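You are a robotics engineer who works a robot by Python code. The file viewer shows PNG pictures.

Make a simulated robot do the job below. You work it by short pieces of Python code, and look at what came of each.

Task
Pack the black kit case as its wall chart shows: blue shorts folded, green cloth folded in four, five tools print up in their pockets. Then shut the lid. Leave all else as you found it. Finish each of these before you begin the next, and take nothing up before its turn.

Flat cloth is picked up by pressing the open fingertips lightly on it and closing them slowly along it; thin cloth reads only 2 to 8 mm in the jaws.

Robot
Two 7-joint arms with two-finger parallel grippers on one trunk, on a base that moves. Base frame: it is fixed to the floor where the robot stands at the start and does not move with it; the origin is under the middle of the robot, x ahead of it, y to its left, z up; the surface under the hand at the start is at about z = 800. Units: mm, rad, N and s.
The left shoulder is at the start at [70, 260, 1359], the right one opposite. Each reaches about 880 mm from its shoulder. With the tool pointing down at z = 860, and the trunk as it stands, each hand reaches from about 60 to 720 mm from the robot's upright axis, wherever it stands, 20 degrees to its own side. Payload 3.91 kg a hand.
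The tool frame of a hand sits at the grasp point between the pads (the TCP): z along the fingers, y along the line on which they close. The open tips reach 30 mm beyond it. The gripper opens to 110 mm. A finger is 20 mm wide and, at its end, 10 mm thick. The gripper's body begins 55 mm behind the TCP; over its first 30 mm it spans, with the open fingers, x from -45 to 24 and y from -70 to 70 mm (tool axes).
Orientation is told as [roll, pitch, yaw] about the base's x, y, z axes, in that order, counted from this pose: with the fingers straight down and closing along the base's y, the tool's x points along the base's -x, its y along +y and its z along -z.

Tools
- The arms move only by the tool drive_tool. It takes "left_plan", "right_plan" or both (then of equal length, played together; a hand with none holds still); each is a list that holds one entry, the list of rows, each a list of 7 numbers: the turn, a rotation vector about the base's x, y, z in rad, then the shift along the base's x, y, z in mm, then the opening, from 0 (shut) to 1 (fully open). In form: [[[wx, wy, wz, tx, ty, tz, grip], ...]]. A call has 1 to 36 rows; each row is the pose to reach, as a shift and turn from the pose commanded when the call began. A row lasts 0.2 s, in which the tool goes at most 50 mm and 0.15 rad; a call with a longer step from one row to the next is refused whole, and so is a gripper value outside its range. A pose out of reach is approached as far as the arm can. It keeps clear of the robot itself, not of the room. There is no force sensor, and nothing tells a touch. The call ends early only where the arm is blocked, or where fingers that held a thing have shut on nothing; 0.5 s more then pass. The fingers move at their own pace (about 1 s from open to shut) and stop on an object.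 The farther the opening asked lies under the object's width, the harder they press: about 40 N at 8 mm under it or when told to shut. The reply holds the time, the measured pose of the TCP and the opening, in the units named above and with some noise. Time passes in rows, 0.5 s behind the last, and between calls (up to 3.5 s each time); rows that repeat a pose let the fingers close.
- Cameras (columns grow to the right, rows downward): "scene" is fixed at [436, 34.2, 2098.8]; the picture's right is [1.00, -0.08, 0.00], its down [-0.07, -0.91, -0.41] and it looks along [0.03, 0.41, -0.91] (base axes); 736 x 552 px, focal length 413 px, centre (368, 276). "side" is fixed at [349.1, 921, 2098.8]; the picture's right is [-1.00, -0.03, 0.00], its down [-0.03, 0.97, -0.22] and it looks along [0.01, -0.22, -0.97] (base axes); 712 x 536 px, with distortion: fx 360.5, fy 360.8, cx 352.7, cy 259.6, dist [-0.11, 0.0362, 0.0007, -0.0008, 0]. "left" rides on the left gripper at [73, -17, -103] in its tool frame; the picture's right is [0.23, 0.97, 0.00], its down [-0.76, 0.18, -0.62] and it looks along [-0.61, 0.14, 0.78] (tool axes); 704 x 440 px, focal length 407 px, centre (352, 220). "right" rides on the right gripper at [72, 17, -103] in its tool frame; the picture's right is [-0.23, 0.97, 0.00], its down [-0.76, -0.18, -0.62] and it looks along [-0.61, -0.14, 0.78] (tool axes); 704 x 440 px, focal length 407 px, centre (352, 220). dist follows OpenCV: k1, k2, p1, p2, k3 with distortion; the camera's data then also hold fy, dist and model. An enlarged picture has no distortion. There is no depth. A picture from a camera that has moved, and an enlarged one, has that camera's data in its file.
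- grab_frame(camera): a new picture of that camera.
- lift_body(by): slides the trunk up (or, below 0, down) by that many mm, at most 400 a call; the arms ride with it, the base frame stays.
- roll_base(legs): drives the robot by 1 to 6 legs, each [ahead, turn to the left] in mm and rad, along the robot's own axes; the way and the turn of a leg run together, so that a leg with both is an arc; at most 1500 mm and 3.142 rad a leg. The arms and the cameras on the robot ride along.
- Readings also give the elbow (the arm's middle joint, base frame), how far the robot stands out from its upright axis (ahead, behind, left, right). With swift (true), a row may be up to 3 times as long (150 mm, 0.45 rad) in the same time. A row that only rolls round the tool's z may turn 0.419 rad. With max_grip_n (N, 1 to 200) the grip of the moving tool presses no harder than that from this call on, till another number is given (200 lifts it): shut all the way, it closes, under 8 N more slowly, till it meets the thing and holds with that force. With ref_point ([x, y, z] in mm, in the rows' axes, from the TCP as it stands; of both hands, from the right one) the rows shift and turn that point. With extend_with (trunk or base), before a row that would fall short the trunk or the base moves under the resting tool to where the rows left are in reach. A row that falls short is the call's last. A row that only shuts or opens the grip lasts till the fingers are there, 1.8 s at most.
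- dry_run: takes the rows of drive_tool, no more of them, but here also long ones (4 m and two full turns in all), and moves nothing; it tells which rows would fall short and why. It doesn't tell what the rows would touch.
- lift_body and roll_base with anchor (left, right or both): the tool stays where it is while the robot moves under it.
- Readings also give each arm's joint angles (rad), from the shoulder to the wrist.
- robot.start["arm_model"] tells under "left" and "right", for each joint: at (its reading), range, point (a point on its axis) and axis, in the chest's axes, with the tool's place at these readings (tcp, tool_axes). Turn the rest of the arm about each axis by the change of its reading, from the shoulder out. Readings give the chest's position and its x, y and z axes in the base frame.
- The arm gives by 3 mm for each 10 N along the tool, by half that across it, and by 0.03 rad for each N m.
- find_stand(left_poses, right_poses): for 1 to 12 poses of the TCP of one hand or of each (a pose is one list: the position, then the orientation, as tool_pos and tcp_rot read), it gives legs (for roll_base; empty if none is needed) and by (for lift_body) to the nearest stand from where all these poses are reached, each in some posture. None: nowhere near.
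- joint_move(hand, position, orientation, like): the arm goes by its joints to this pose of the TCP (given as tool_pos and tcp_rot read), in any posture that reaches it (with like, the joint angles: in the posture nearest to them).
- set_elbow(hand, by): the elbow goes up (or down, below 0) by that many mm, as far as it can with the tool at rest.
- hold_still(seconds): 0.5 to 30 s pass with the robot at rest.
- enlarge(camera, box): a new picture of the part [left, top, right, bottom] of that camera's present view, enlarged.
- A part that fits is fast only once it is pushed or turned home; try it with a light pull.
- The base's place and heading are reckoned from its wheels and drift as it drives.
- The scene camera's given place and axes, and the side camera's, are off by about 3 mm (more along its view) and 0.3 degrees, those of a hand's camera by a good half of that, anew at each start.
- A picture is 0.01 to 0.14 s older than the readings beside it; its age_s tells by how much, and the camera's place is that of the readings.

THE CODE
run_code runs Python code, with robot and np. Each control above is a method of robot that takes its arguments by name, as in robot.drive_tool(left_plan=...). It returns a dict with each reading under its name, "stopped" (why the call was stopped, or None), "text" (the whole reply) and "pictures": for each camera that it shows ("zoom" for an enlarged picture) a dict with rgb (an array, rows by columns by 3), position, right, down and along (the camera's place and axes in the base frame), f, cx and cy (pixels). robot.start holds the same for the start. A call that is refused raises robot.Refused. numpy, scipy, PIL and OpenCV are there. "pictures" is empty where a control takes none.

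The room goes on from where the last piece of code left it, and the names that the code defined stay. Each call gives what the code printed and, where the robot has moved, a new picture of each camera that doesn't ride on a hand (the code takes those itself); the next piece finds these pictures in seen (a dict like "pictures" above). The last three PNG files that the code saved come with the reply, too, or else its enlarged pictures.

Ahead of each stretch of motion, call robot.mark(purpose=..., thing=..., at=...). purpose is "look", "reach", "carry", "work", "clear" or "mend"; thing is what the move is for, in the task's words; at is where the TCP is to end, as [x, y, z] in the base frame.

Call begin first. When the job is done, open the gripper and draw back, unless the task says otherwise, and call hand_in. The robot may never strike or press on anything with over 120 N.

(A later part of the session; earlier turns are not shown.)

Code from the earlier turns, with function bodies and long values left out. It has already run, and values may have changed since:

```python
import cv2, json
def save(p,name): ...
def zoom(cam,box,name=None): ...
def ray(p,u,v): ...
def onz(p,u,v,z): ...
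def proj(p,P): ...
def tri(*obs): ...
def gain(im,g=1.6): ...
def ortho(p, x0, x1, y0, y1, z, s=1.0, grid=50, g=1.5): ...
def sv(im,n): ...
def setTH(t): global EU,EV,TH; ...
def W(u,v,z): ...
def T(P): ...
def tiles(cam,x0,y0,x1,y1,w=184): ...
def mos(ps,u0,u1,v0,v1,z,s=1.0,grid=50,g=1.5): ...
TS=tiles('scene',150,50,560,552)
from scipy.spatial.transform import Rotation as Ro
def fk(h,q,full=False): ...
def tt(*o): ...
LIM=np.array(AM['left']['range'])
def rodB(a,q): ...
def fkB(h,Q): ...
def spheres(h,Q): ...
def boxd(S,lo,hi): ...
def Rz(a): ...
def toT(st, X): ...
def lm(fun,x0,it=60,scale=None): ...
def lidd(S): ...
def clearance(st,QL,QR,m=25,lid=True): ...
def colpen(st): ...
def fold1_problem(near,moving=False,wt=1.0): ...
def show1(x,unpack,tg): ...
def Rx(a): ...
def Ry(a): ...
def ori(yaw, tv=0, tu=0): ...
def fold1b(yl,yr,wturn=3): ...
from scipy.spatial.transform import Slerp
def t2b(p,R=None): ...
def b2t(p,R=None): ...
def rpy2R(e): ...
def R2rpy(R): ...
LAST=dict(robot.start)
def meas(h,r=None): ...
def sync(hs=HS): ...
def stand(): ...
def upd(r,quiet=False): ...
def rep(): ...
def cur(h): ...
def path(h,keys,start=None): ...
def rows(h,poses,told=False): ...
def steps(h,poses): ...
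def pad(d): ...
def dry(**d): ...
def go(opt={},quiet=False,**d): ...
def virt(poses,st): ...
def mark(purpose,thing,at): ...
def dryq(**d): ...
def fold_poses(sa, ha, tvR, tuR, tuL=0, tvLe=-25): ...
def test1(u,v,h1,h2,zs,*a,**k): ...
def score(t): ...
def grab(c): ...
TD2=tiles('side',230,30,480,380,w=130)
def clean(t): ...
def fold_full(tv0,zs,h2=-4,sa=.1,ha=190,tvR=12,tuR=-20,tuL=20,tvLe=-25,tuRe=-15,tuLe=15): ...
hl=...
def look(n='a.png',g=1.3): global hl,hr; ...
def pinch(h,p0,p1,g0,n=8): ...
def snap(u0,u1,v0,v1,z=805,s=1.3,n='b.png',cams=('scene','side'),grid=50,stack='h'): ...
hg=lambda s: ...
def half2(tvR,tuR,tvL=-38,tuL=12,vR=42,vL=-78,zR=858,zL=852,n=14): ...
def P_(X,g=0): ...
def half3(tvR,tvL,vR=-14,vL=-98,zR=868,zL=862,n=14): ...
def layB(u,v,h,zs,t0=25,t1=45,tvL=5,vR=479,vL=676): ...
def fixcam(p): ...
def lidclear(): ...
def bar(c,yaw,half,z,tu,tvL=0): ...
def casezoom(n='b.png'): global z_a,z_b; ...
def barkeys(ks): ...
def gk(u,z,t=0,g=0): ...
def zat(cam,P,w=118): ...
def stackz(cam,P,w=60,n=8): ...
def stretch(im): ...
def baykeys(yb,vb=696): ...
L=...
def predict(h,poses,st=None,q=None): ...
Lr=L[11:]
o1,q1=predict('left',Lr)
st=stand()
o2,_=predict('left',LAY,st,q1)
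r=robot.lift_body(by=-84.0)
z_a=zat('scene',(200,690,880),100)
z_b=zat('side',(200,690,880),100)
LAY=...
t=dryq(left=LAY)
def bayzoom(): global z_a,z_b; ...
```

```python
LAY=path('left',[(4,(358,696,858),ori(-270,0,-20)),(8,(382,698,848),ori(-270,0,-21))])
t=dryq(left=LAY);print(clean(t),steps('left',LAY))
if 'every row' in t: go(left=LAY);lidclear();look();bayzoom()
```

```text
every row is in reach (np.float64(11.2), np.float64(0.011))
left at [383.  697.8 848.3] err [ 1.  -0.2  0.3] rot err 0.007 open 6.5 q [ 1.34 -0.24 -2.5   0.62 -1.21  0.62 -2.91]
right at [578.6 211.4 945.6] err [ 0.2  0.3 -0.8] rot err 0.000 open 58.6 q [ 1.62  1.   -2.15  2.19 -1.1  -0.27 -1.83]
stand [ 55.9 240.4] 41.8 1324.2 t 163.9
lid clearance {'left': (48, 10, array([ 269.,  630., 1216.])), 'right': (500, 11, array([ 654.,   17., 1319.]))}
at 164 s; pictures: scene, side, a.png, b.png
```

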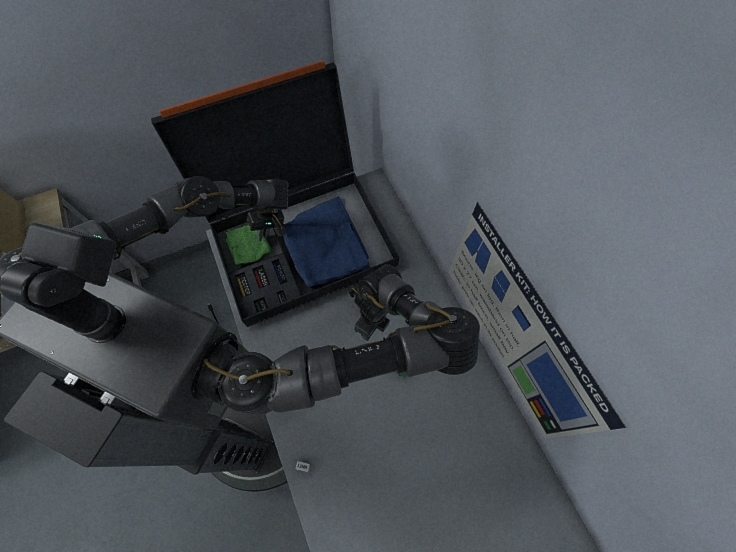

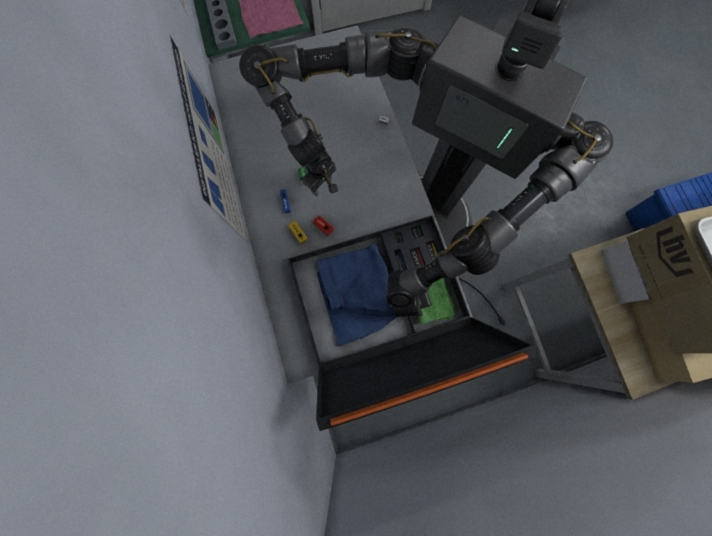

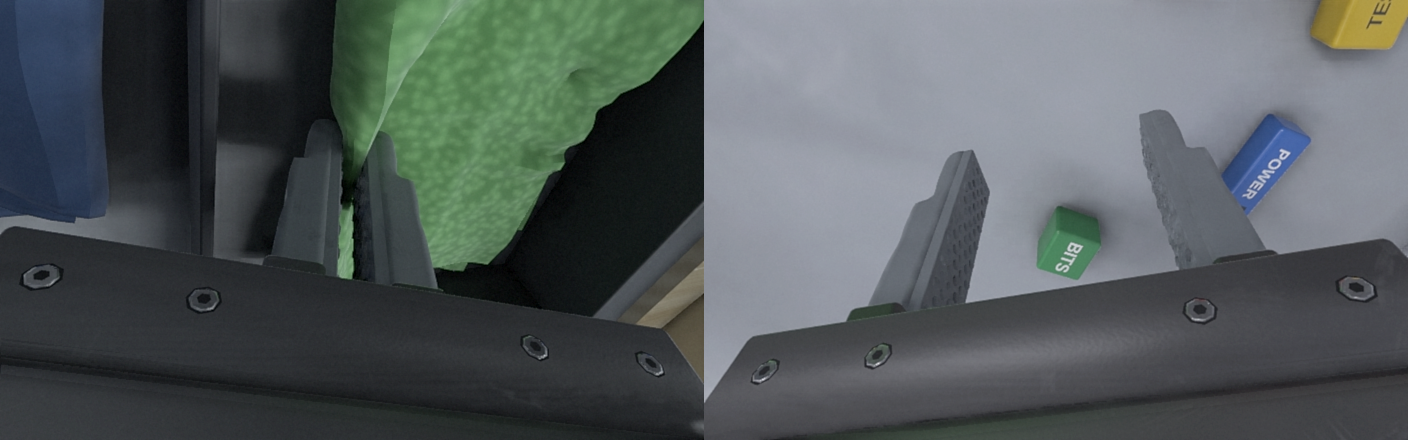

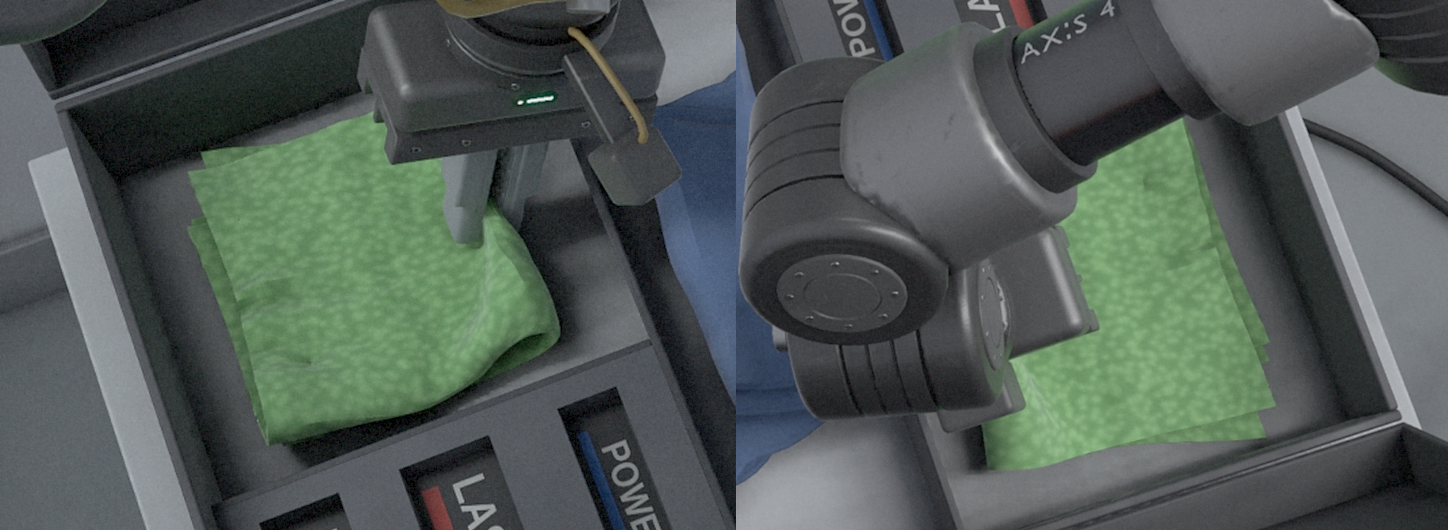

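```python
pl=cur('left')[0]
L=path('left',[(3,pl+[-1,0,2],None,34),(7,(385,695,915),ori(-270,0,-14),44),(12,(290,690,1010),ori(-252,0,-4),50),(18,(140,695,1045),ori(-215),50)])
t=dryq(left=L);print(clean(t),steps('left',L));o,_=predict('left',L);print(min(o))
if 'every row' in t:
    mark('clear','green cloth',L[-1][0]);go(left=L);lidclear()
    zz=snap(210,440,400,810,z=812,s=2.0,stack='v')
    sv(np.vstack([mos(zz['scene'],215,430,405,620,849,3.3,20,2),]),'a.png');sv(np.vstack([mos(zz['side'],215,430,405,620,849,3.3,20,2),]),'c.png')
```

```text
every row is in reach (np.float64(31.7), np.float64(0.108))
(48, 10, (np.float64(267.0), np.float64(628.0), np.float64(1214.0)))
left at [ 139.5  694.8 1045.3] err [-0.5 -0.2  0.3] rot err 0.004 open 50.6 q [ 1.85  0.78 -2.05  2.44 -1.24 -0.08 -1.3 ]
right at [578.2 211.6 945.8] err [-0.2  0.5 -0.6] rot err 0.000 open 58.6 q [ 1.62  1.   -2.15  2.19 -1.1  -0.27 -1.83]
stand [ 55.9 240.4] 41.8 1324.4 t 173.3
lid clearance {'left': (102, 10, array([ -15.,  852., 1390.])), 'right': (500, 11, array([ 654.,   17., 1319.]))}
at 173 s; pictures: scene, side, b.png, a.png, c.png
```

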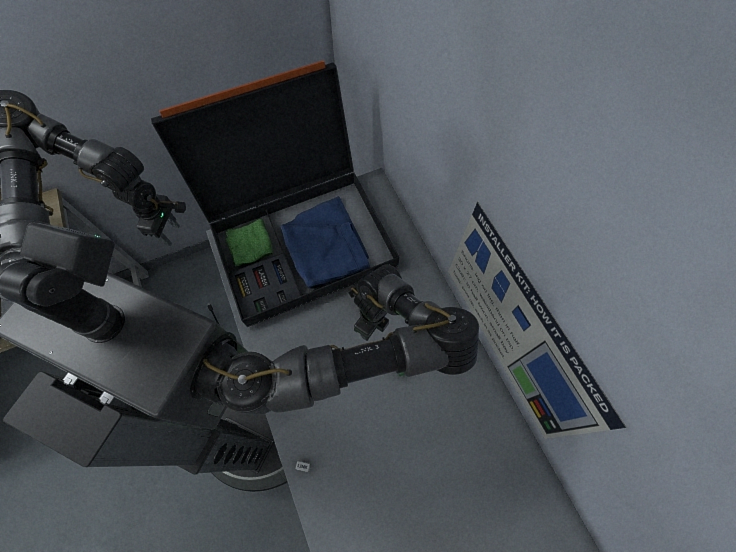

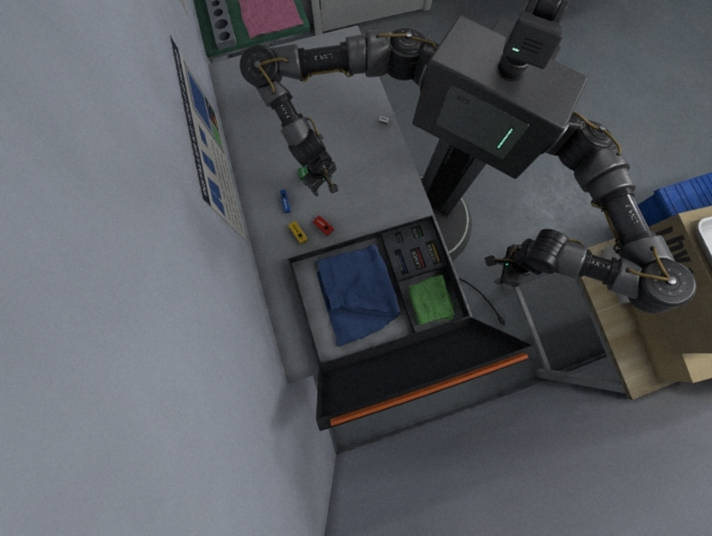

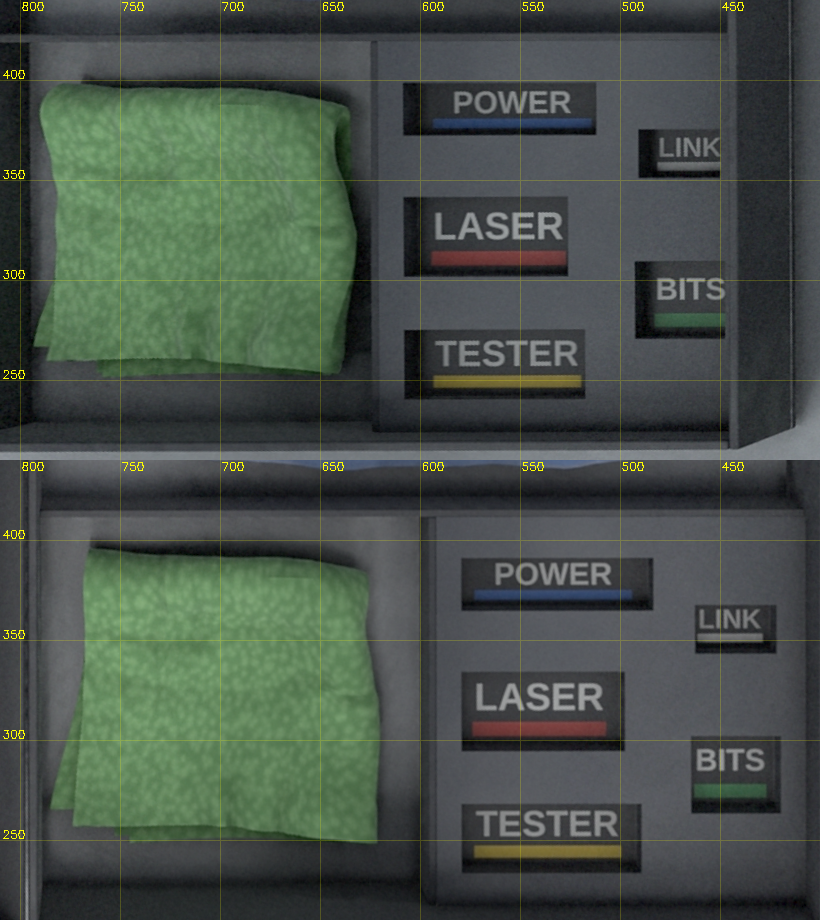

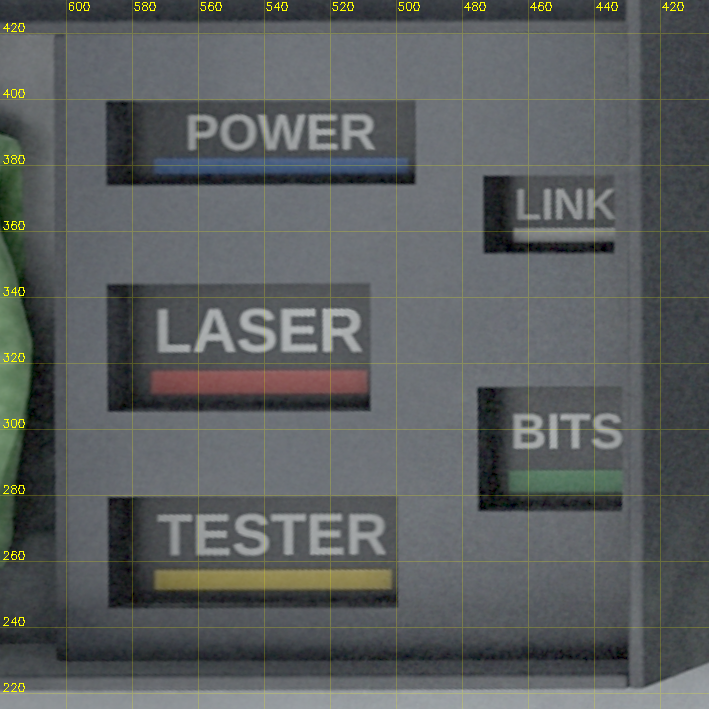

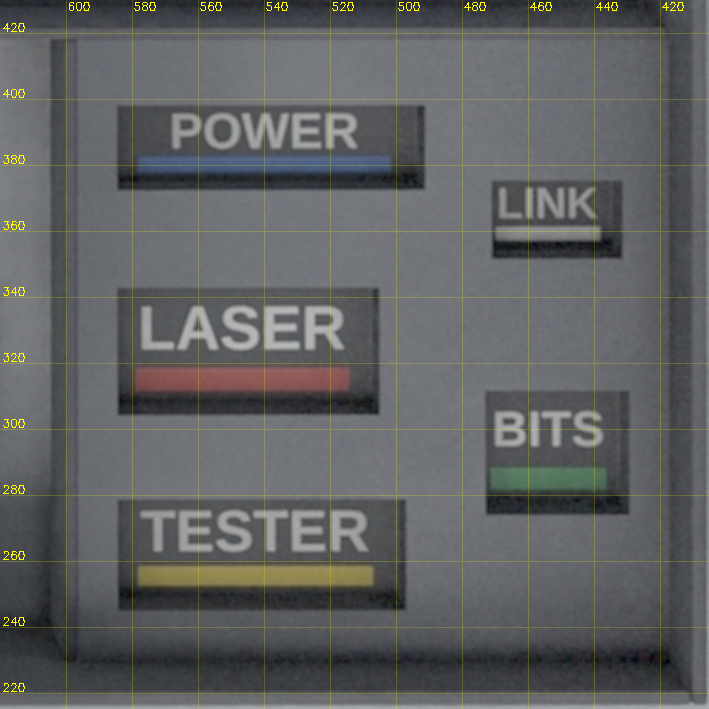

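```python
TOOLS={'POWER':(728,178),'TESTER':(712,313),'LASER':(615,313),'BITS':(630,88),'LINK':(247,-43)}
hr=grab('right');HR=[fixcam(hr)]
def toolview(srcs,names,z=830,s=3,hw=55,hh=36,g=1.6):
    return np.vstack([np.hstack([mos(p,TOOLS[n][0]-hh,TOOLS[n][0]+hh,TOOLS[n][1]-hw,TOOLS[n][1]+hw,z,s,10,g) for n in names]) for p in srcs])
sv(toolview([TS,TD2,HR],['POWER','TESTER','LASER']),'a.png');sv(toolview([TS,TD2,HR],['BITS','LINK'],s=4.5,hw=40,hh=30),'b.png')
```

```text
at 173 s; pictures: a.png, b.png
```

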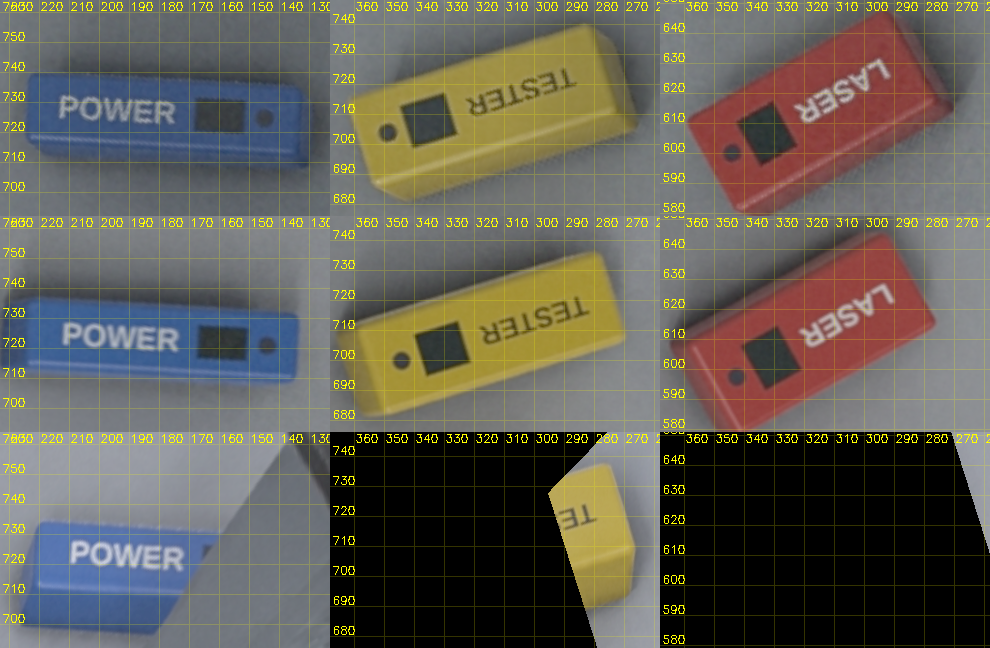

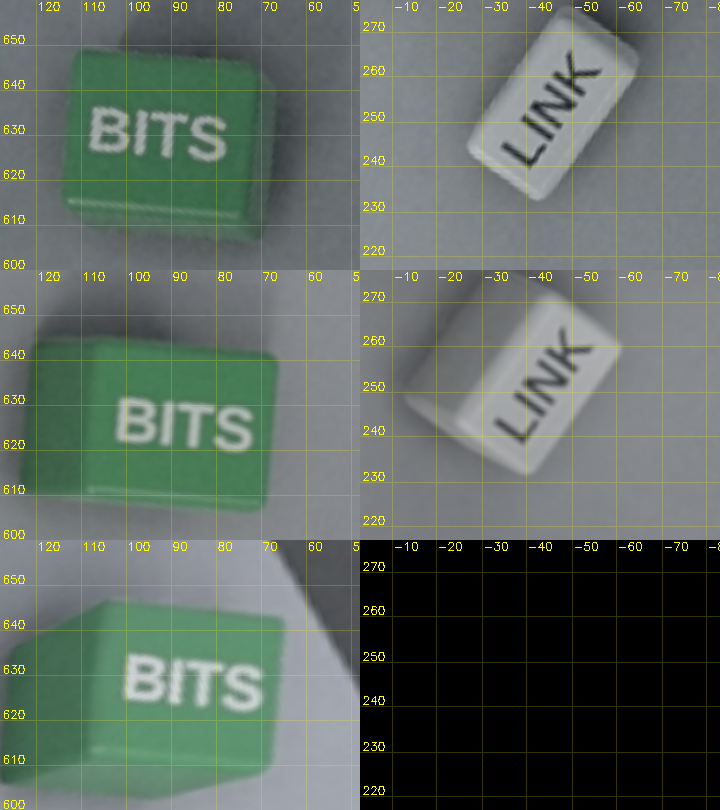

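```python
def intool(p,h='right',r=None):
    pos,R_=meas(h,r);q=dict(p);q['position']=R_.T@(np.array(p['position'])-pos)
    for k in('right','down','along'): q[k]=R_.T@np.array(p[k])
    return q
def wire(im,p,pts,col=(255,255,0),closed=True):
    uv=proj(p,np.array(pts,float));cv2.polylines(im,[np.round(uv*16).astype(np.int32)],closed,col,1,cv2.LINE_AA,4);return im
ims=[];g=LAST['right_opening']
for box in ([220,135,340,210],[410,95,530,170]):
    r=robot.enlarge(camera='right',box=box);p=r['pictures']['zoom'];q=intool(p);im=gain(p['rgb'],1.2).copy()
    for sg in(-1,1): wire(im,q,[[-10,sg*g/2,-10],[-10,sg*g/2,30],[10,sg*g/2,30],[10,sg*g/2,-10]],closed=False);wire(im,q,[[10,sg*g/2,30],[10,sg*(g/2+10),30],[10,sg*(g/2+10),0]],(255,0,0),False)
    ims.append(im);print(q['position'].round(2),q['along'].round(4),list(r.keys())[:8])
sv(np.hstack(ims),'a.png');print(g)
```

```text
[  71.41   17.26 -102.73] [-0.6064 -0.1414  0.7824] ['stopped', 'text', '5.87 times; it has an f, cx and cy of its own', 'pictures']
[  71.41   17.26 -102.73] [-0.6064 -0.1414  0.7824] ['stopped', 'text', '5.87 times; it has an f, cx and cy of its own', 'pictures']
58.6
at 173 s; pictures: a.png
```

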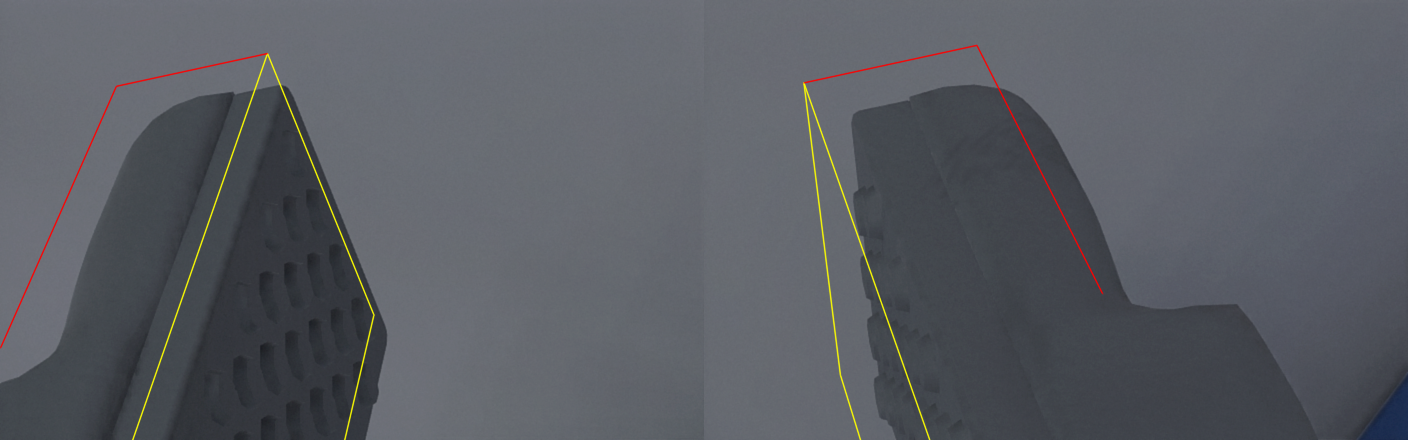

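```python
CAMFIX={'right':(-2.05,-1.55),'left':(0,0)}
def hcam(h,p=None):
    p=dict(grab(h) if p is None else p);a,b=CAMFIX[h]
    p['position']=np.array(p['position'])+a*np.array(p['right'])+b*np.array(p['down']);return p
from scipy.ndimage import map_coordinates,gaussian_filter1d
def samp(p,P):
    uv=proj(p,P);im=np.asarray(p['rgb'],np.float32)
    return np.stack([map_coordinates(im[...,c],[uv[...,1],uv[...,0]],order=1,mode='nearest') for c in range(3)],-1)
def Wm(U,V,z): return U[...,None]*EU+V[...,None]*EV+np.array([0,0,z])
def edge(p,z,axis,c,a,b,sgn,rng_=4):
    d=np.arange(-rng_,rng_+.01,.1);al=np.linspace(a,b,30);D,A=np.meshgrid(c+d,al,indexing='ij')
    g=samp(p,Wm(D,A,z) if axis=='u' else Wm(A,D,z)).mean(-1).mean(1);dg=gaussian_filter1d(g,3,order=1)*sgn
    return c+d[dg.argmax()]
PK0={'POWER':(373.5,398.5,493,586),'LASER':(305,343.5,507,586),'TESTER':(246,279,498.5,586),'LINK':(353,376,433,472.5),'BITS':(275,312,431,474)}
qs={c:stackz(c,(325,510,849),100,6) for c in('scene','side')}
PKm={}
for c,q in qs.items():
    for n,(u0,u1,v0,v1) in PK0.items():
        PKm[c,n]=np.array([edge(q,849.5,'u',u0,v0+6,v1-6,-1,3),edge(q,849.5,'u',u1,v0+6,v1-6,1,3),edge(q,849.5,'v',v0,u0+4,u1-4,-1,3),edge(q,849.5,'v',v1,u0+4,u1-4,1,3)])
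for n in PK0: print(n,PKm['scene',n].round(1),PKm['side',n].round(1),(PKm['scene',n]-PKm['side',n]).round(1),np.diff(PKm['side',n])[[0,2]].round(1))
sv(np.hstack([mos(qs[c],230,420,415,605,849.5,3.6,0,2) for c in qs]),'a.png')
```

```text
POWER [374.1 399.8 493.8 587.7] [372.6 398.3 491.6 585. ] [1.5 1.5 2.2 2.7] [25.7 93.4]
LASER [305.5 344.3 507.5 587.4] [304.5 343.1 505.4 584.9] [1.  1.2 2.1 2.5] [38.6 79.5]
TESTER [246.  279.9 499.2 587.1] [245.3 279.  497.3 584.8] [0.7 0.9 1.9 2.3] [33.7 87.5]
LINK [353.4 377.1 433.5 473.5] [351.8 375.5 431.7 471.4] [1.6 1.6 1.8 2.1] [23.7 39.7]
BITS [275.3 313.2 428.7 475.2] [274.2 311.9 429.6 473.3] [ 1.1  1.3 -0.9  1.9] [37.7 43.7]
at 173 s; pictures: a.png
```

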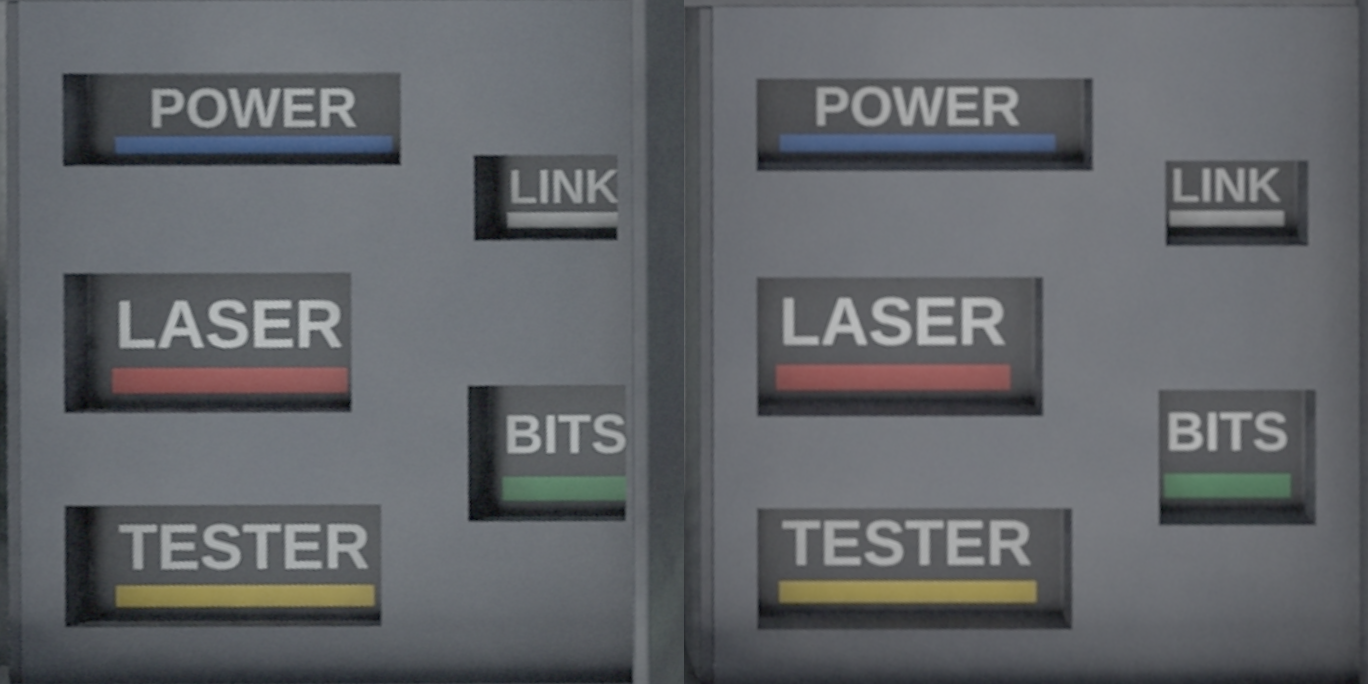

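```python
PK={}
for n in PK0:
    a=(PKm['scene',n]+PKm['side',n])/2
    if n=='BITS': a[2]=PKm['side',n][2]+.95
    PK[n]=a
DIM={'POWER':(22,90),'LASER':(35,76),'TESTER':(30,84),'LINK':(20,36),'BITS':(34,40)}
def hstack_(h='right',n=3):
    ps=[hcam(h) for _ in range(n)];q=dict(ps[0]);q['rgb']=np.mean([p['rgb'] for p in ps],0).astype(np.float32)
    q['position']=np.mean([p['position'] for p in ps],0);return fixcam(q)
def drawrect(im,u1,v1,s,c,yaw,w,l,col=(255,0,255)):
    M=Rz(np.radians(yaw))[:2,:2];pts=np.array([np.array(c)+M@np.array([a*w/2,b*l/2]) for a,b in((1,1),(1,-1),(-1,-1),(-1,1))])
    px=np.stack([(v1-pts[:,1])*s,(u1-pts[:,0])*s],-1);cv2.polylines(im,[np.round(px*16).astype(np.int32)],True,col,1,cv2.LINE_AA,4);return im
def topview(p,c,z,yaw=None,dim=None,hh=36,hw=62,s=5,g=1.3):
    u0,v0=round(c[0]),round(c[1]);im=mos(p,u0-hh,u0+hh,v0-hw,v0+hw,z,s,10,g)
    if dim: drawrect(im,u0+hh,v0+hw,s,c,yaw,*dim)
    return im
R=path('right',[(8,(724,190,886),ori(-92.6),46)]);t=dryq(right=R);print(clean(t),steps('right',R))
if 'every row' in t:
    mark('reach','POWER tool',(724,181,845));go(right=R);pw=hstack_()
    sv(np.vstack([np.hstack([topview(p,(723,180),z,-2.6,DIM['POWER']) for z in (824,828)]) for p in (pw,fixcam(hcam('right',hr)))]),'a.png');sv(gain(pw['rgb'],1.2),'b.png')
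```

```text
every row is in reach (np.float64(19.9), np.float64(0.073))
left at [ 140.2  695.  1045.1] err [ 0.2 -0.   0.1] rot err 0.005 open 50.6 q [ 1.85  0.78 -2.05  2.44 -1.24 -0.08 -1.3 ]
right at [723.6 189.8 885.6] err [-0.4 -0.2 -0.4] rot err 0.005 open 47.7 q [ 1.47  1.01 -2.1   1.58 -0.96 -0.06 -1.81]
stand [ 55.9 240.4] 41.8 1324.4 t 175.4
at 175 s; pictures: scene, side, a.png, b.png
```

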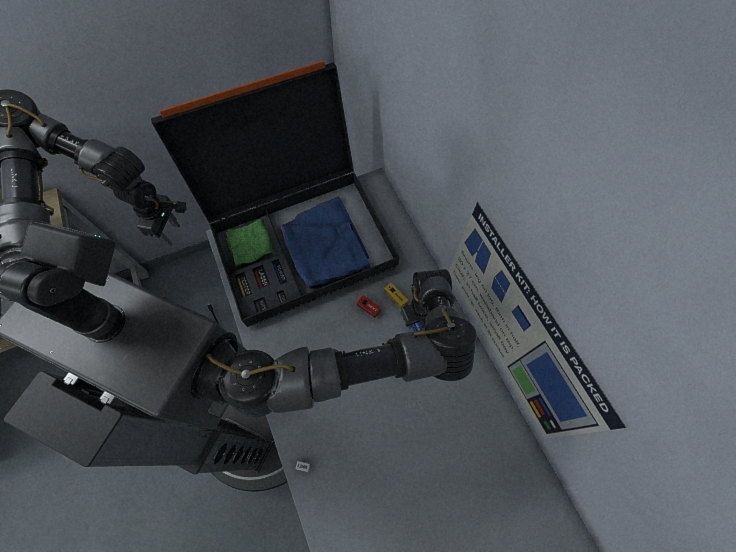

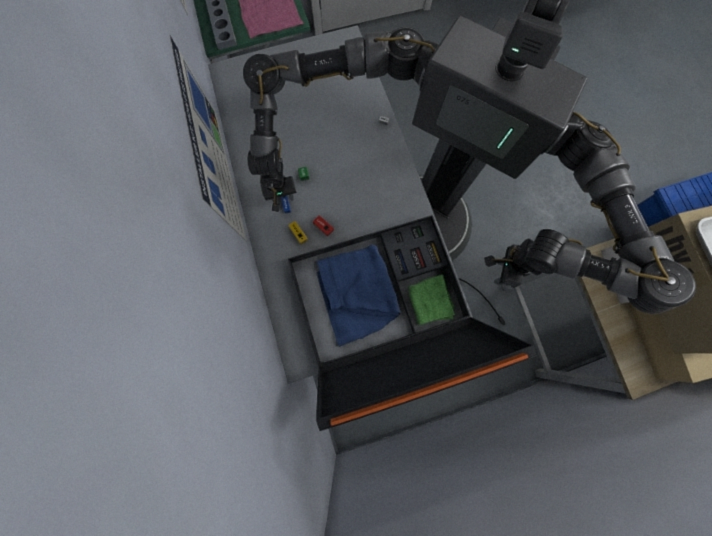

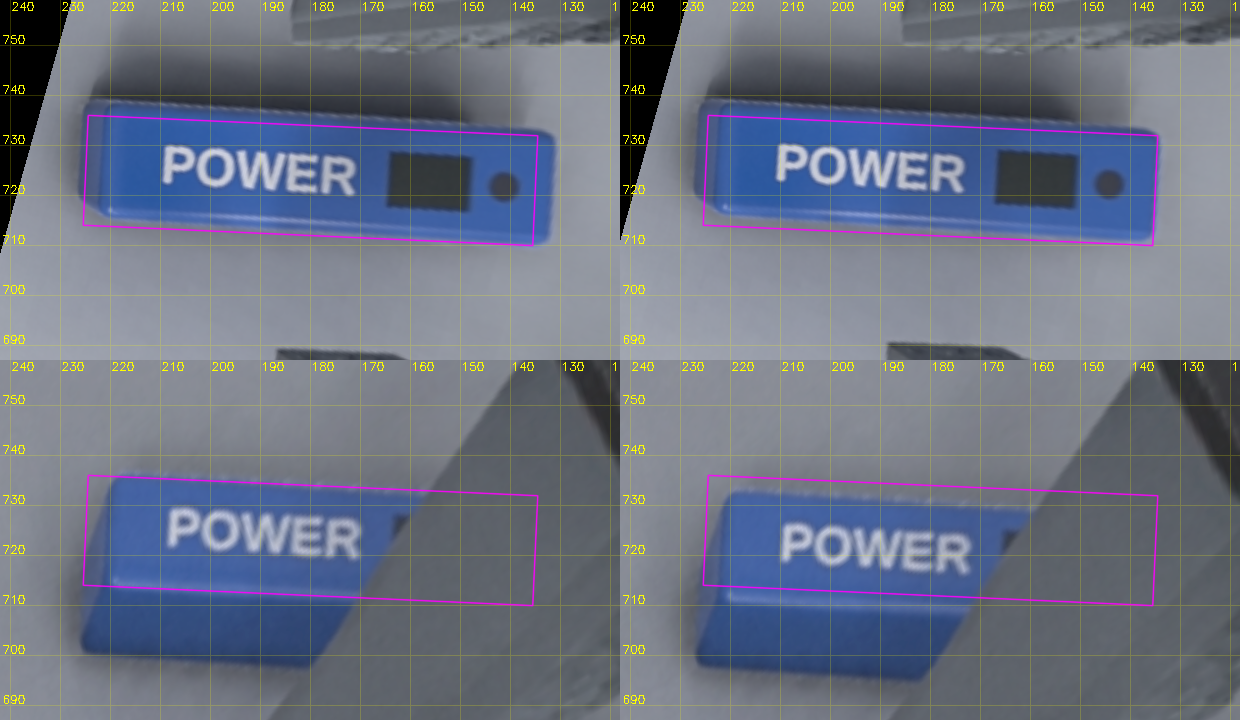

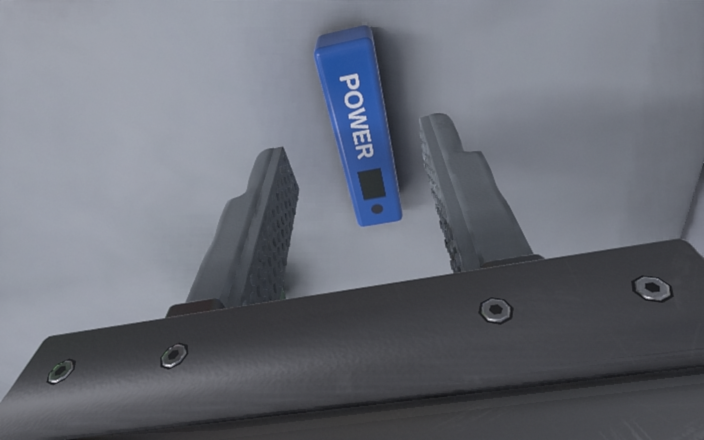

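```python
def grasp(name,c,yaw,top,depth,gopen,lift=None):
    z=top-depth+30;Rg=ori(yaw)
    mark('reach',name+' tool',(c[0],c[1],z))
    go(right=path('right',[(2,(c[0],c[1],z+22),Rg,gopen),(5,(c[0],c[1],z),Rg,gopen)]),quiet=True)
    go(right=[(np.array([c[0],c[1],z]),Rg,0)])
    return z
def inhand(name,ztop,c=(0,0),dim=None,n='a.png'):
    # tool-frame ortho of the held tool's top face (x to the left, y up)
    ps=[intool(hcam('right')) for _ in range(3)];p=dict(ps[0]);p['rgb']=np.mean([q['rgb'] for q in ps],0).astype(np.float32)
    s=6;xs=60-np.arange(120*s)/s;ys=30-np.arange(60*s)/s;Y,X=np.meshgrid(ys,xs,indexing='ij')
    uv=proj(p,np.stack([X,Y,np.full_like(X,ztop)],-1)).astype(np.float32)
    im=gain(cv2.remap(p['rgb'],uv[...,0],uv[...,1],cv2.INTER_CUBIC).clip(0,255),1.3)
    for x in range(-50,60,10): cv2.line(im,((60-x)*s,0),((60-x)*s,12),(255,255,0));cv2.putText(im,str(x),((60-x)*s+2,22),0,.4,(255,255,0))
    w,l=dim or DIM[name];pts=np.array([[c[0]+a*l/2,c[1]+b*w/2] for a,b in((1,1),(1,-1),(-1,-1),(-1,1))])
    cv2.polylines(im,[np.round(np.stack([(60-pts[:,0])*s,(30-pts[:,1])*s],-1)*16).astype(np.int32)],True,(255,0,255),1,cv2.LINE_AA,4)
    sv(np.vstack([im,np.pad(gain(p['rgb'],1.2),((0,0),(0,16),(0,0)))]),n)
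zg=grasp('POWER',(724.9,176.9),-93.5,824,11,42)
R=path('right',[(4,(722,180,zg+55))]);mark('carry','POWER tool',(386,540,881));go(right=R);inhand('POWER',19)
```

```text
left at [ 140.6  694.8 1045.1] err [ 0.6 -0.2  0.1] rot err 0.005 open 50.6 q [ 1.84  0.78 -2.05  2.44 -1.24 -0.09 -1.31]
right at [724.7 177.6 842.2] err [-0.2  0.7 -0.8] rot err 0.002 open 23.1 q [ 1.38  0.97 -2.14  1.48 -0.84 -0.05 -1.83]
stand [ 55.9 240.4] 41.8 1325.4 t 177.7
left at [ 140.2  694.7 1045.2] err [ 0.2 -0.3  0.2] rot err 0.005 open 50.6 q [ 1.84  0.77 -2.05  2.44 -1.24 -0.09 -1.31]
right at [722.  180.2 897.3] err [-0.   0.2 -0.7] rot err 0.003 open 23.1 q [ 1.51  1.04 -2.11  1.61 -0.98 -0.06 -1.78]
stand [ 55.9 240.4] 41.8 1325.4 t 178.9
at 179 s; pictures: scene, side, a.png
```

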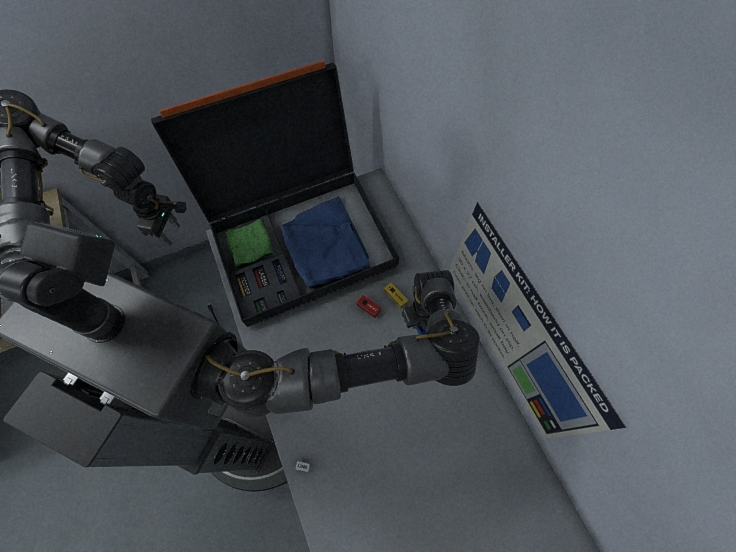

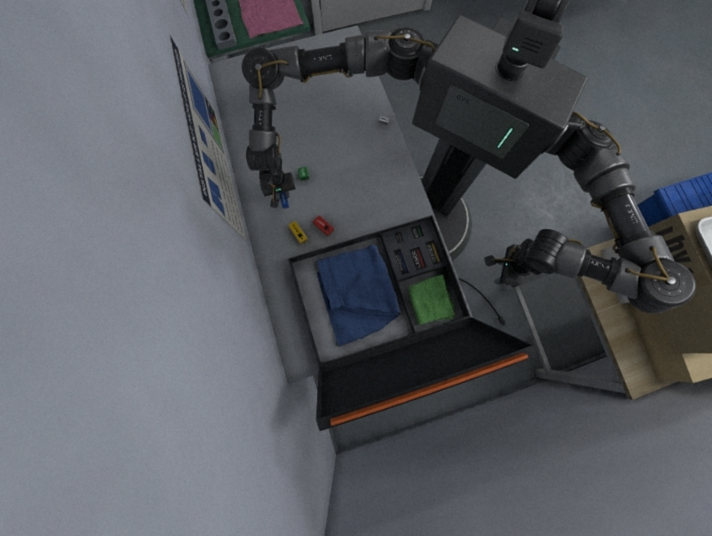

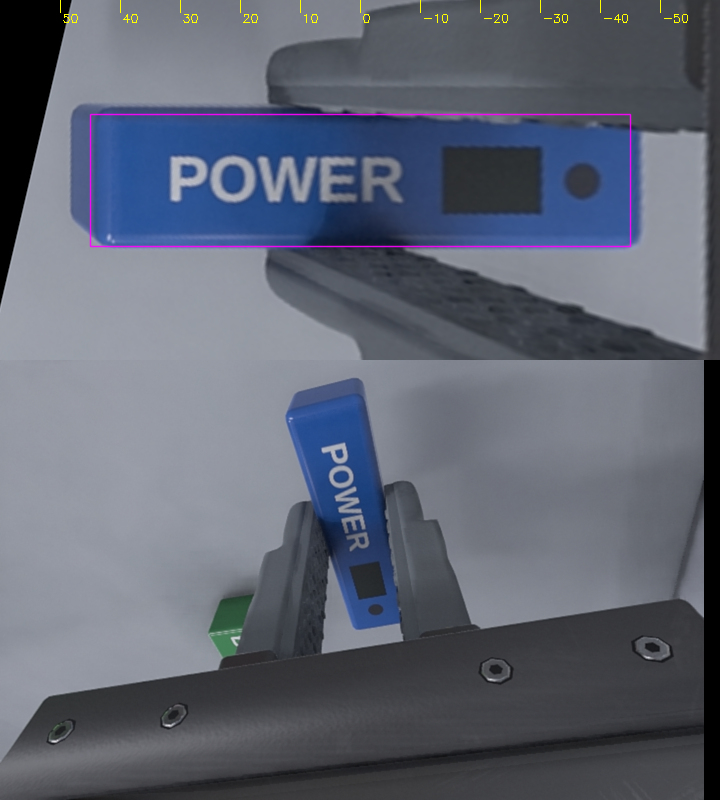

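```python
def pc(n): a=PK[n];return np.array([(a[0]+a[1])/2,(a[2]+a[3])/2])
OFF=np.zeros(2);OYAW=0.;ZF=849.5
def pocketview(p,z=None,off=None,n='a.png',u0=235,u1=425,v0=415,v1=610,s=4.5):
    z=ZF if z is None else z;off=OFF if off is None else off
    im=mos(p,u0,u1,v0,v1,z,s,0,1.6)
    for k,a in PK.items(): drawrect(im,u1,v1,s,pc(k)+off,OYAW,a[1]-a[0],a[3]-a[2])
    if n: sv(im,n)
    return im
def carry_to(c,zc=952,zh=908,n=16,yaw=-90):
    p0,R0=cur('right');c=np.array(c,float);d=c-p0[:2]
    Rm=Slerp([0,1],Ro.from_matrix([R0,ori(yaw)]))
    return path('right',[(int(n*.3),(*(p0[:2]+d*.28),zc),Rm(.3).as_matrix()),(int(n*.75),(*(p0[:2]+d*.95),zc),Rm(.93).as_matrix()),(n,(*c,zh),ori(yaw))])
R=carry_to(pc('POWER')+[0,1.1],n=18);t=dryq(right=R);print(clean(t),steps('right',R));print(np.array([p for p,_,_ in R]).round()[::2])
if 'every row' in t:
    go(right=R);pp=hstack_();pocketview(pp);sv(gain(pp['rgb'],1.3),'b.png')
```

```text
every row is in reach (np.float64(52.5), np.float64(0.005))
[[706. 197. 913.]
 [670. 236. 940.]
 [628. 281. 952.]
 [570. 343. 952.]
 [499. 420. 952.]
 [436. 487. 952.]
 [403. 523. 952.]
 [393. 533. 942.]
 [387. 540. 920.]]
Traceback (most recent call last):
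  File "code72", line 16, in <module>
    go(right=R);pp=hstack_();pocketview(pp);sv(gain(pp['rgb'],1.3),'b.png')
    ~~^^^^^^^^^
  File "code10", line 64, in go
    r=robot.drive_tool(**{h+'_plan':[rows(h,v)] for h,v in d.items()},**opt)
Refused: row 8 steps farther than a row can; nothing moved
at 179 s; pictures: scene, side
```

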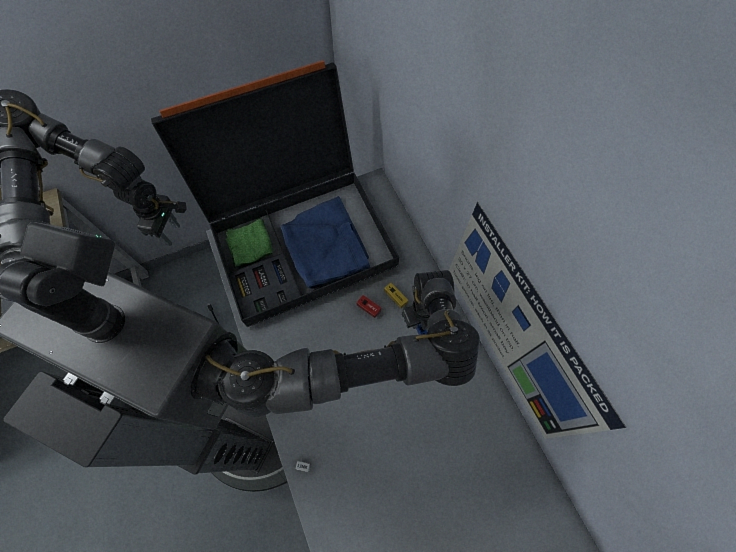

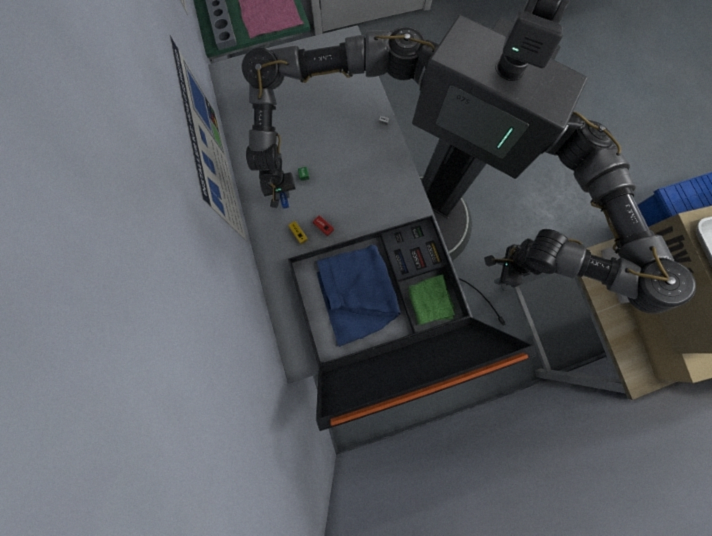

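```python
def auto(f,n0=8,lim=(44,.14)):
    for n in range(n0,37):
        R=f(n);a,b=steps('right',R)
        if a<=lim[0] and b<=lim[1]: return R
R=auto(lambda n:carry_to(pc('POWER')+[0,1.1],n=n),14);print(len(R),steps('right',R))
go(right=R);pp=hstack_();pocketview(pp);sv(gain(pp['rgb'],1.3),'b.png')
```

```text
22 (np.float64(41.8), np.float64(0.004))
left at [ 140.4  695.2 1045. ] err [0.4 0.2 0. ] rot err 0.005 open 50.6 q [ 1.84  0.77 -2.05  2.44 -1.24 -0.09 -1.31]
right at [386.3 541.  906.8] err [ 0.1  0.3 -1.2] rot err 0.004 open 23.1 q [ 1.43 -0.06 -1.95  1.54 -1.2  -0.13 -0.82]
stand [ 55.9 240.4] 41.8 1326.3 t 183.7
at 184 s; pictures: scene, side, a.png, b.png
```

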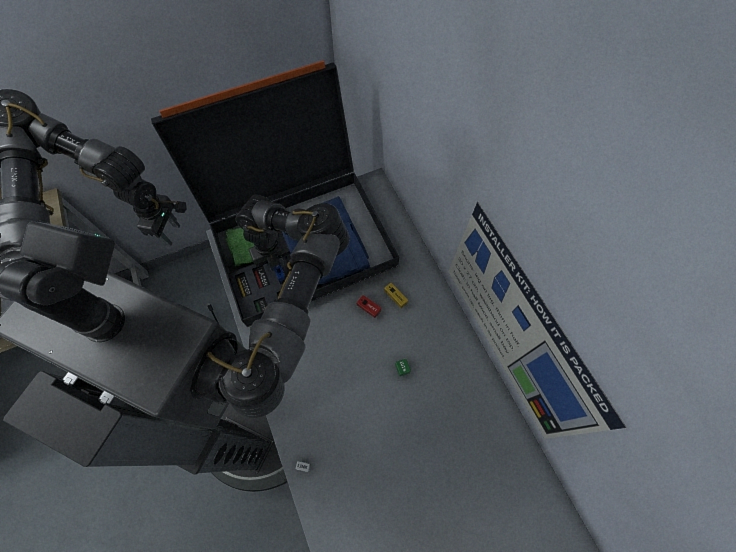

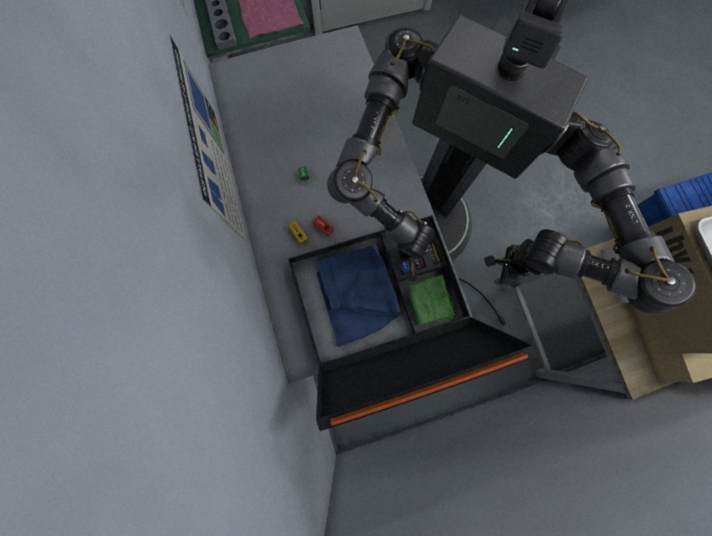

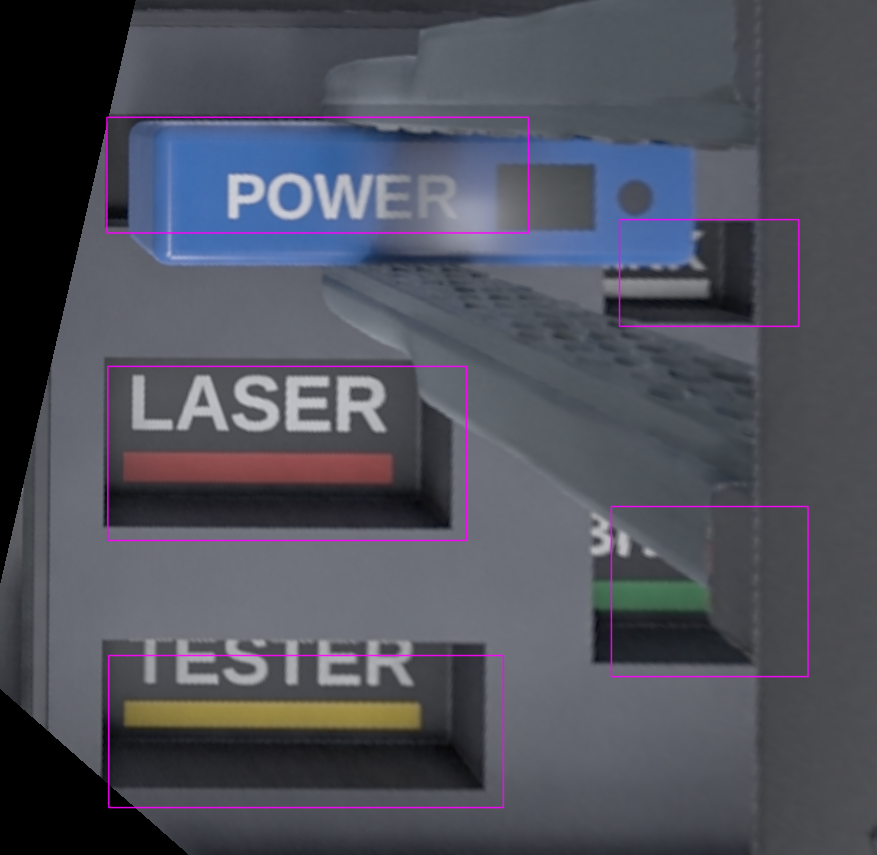

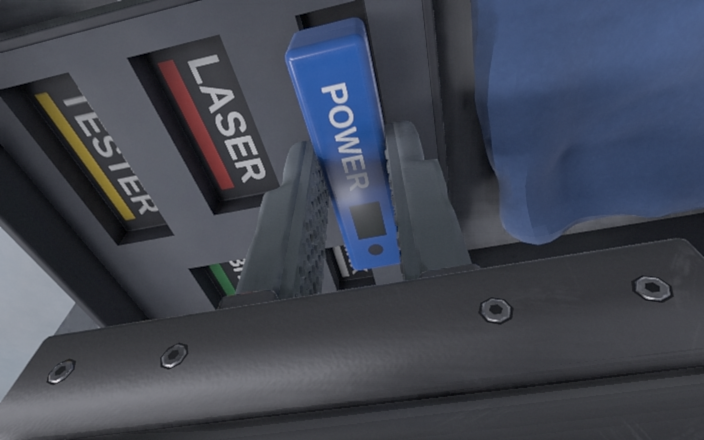

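```python
ZF=844.7
for n in PK0:
    m=[]
    for c,q in qs.items():
        cam=T(q['position']);k=(cam[2]-ZF)/(cam[2]-849.5);a=PKm[c,n].copy()
        if n=='BITS' and c=='scene': a[2]=PKm['side',n][2]+1.9
        a[:2]=cam[0]+(a[:2]-cam[0])*k;a[2:]=cam[1]+(a[2:]-cam[1])*k;m.append(a)
    PK[n]=np.mean(m,0)
def fitpk(p,segs,z=None,free_z=True,off=None):
    # segs: (name, side 0..3, from, to) in layout coords along the edge
    z=ZF if z is None else z;x=np.r_[OFF if off is None else off,0.];cam=T(p['position'])
    for it in range(4):
        A=[];b=[]
        for n,sd,a0,a1 in segs:
            c=PK[n][sd];ax=0 if sd<2 else 1
            for lo,hi in((a0,(a0+a1)/2),((a0+a1)/2,a1)):
                mid=(lo+hi)/2;P=np.array([c,mid]) if ax==0 else np.array([mid,c]);rot=np.array([-(P[1]-520),P[0]-325])
                pr=P+x[:2]+x[2]*rot
                e=edge(p,z,'uv'[ax],pr[ax],lo+x[1-ax],hi+x[1-ax],-1 if sd%2==0 else 1,3.0 if it==0 else 1.5)
                A.append([ax==0,ax==1,rot[ax],(pr[ax]-cam[ax])/(cam[2]-z)*free_z]);b.append(e-pr[ax])
        A=np.array(A,float);b=np.array(b);w=1/np.sqrt(1+((b-np.median(b))/1.5)**2)
        d=np.linalg.lstsq(np.vstack([A*w[:,None],[0,0,20,0]]),np.r_[b*w,0],rcond=None)[0];x+=d[:3];z+=d[3]
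    print('off',x[:2].round(2),'yaw',np.degrees(x[2]).round(2),'z',round(z,2),'res',(b-A@d).round(1))
    return x,z
SL=[('LASER',0,512,580),('LASER',1,535,580),('LASER',2,308,328),('LASER',3,308,340)];STs=[('TESTER',0,505,575),('TESTER',1,500,508),('TESTER',2,249,276),('TESTER',3,255,276)]
x,z=fitpk(pp,SL+STs+[('BITS',0,448,470),('BITS',3,278,286),('LINK',0,448,470)],off=np.array([0.5,0.]))
OFF=x[:2];im=pocketview(pp,z)
```

```text
off [ 0.45 -0.81] yaw -0.53 z 844.71 res [ 0.1 -0.   0.1  0.1  0.   0.1 -0.1 -0.1  0.  -0.1 -0.2 -0.2  0.2  0.2 -0.  -0.   0.1  0.1 -0.1 -0.1 -0.   0.2]
at 184 s; pictures: a.png
```

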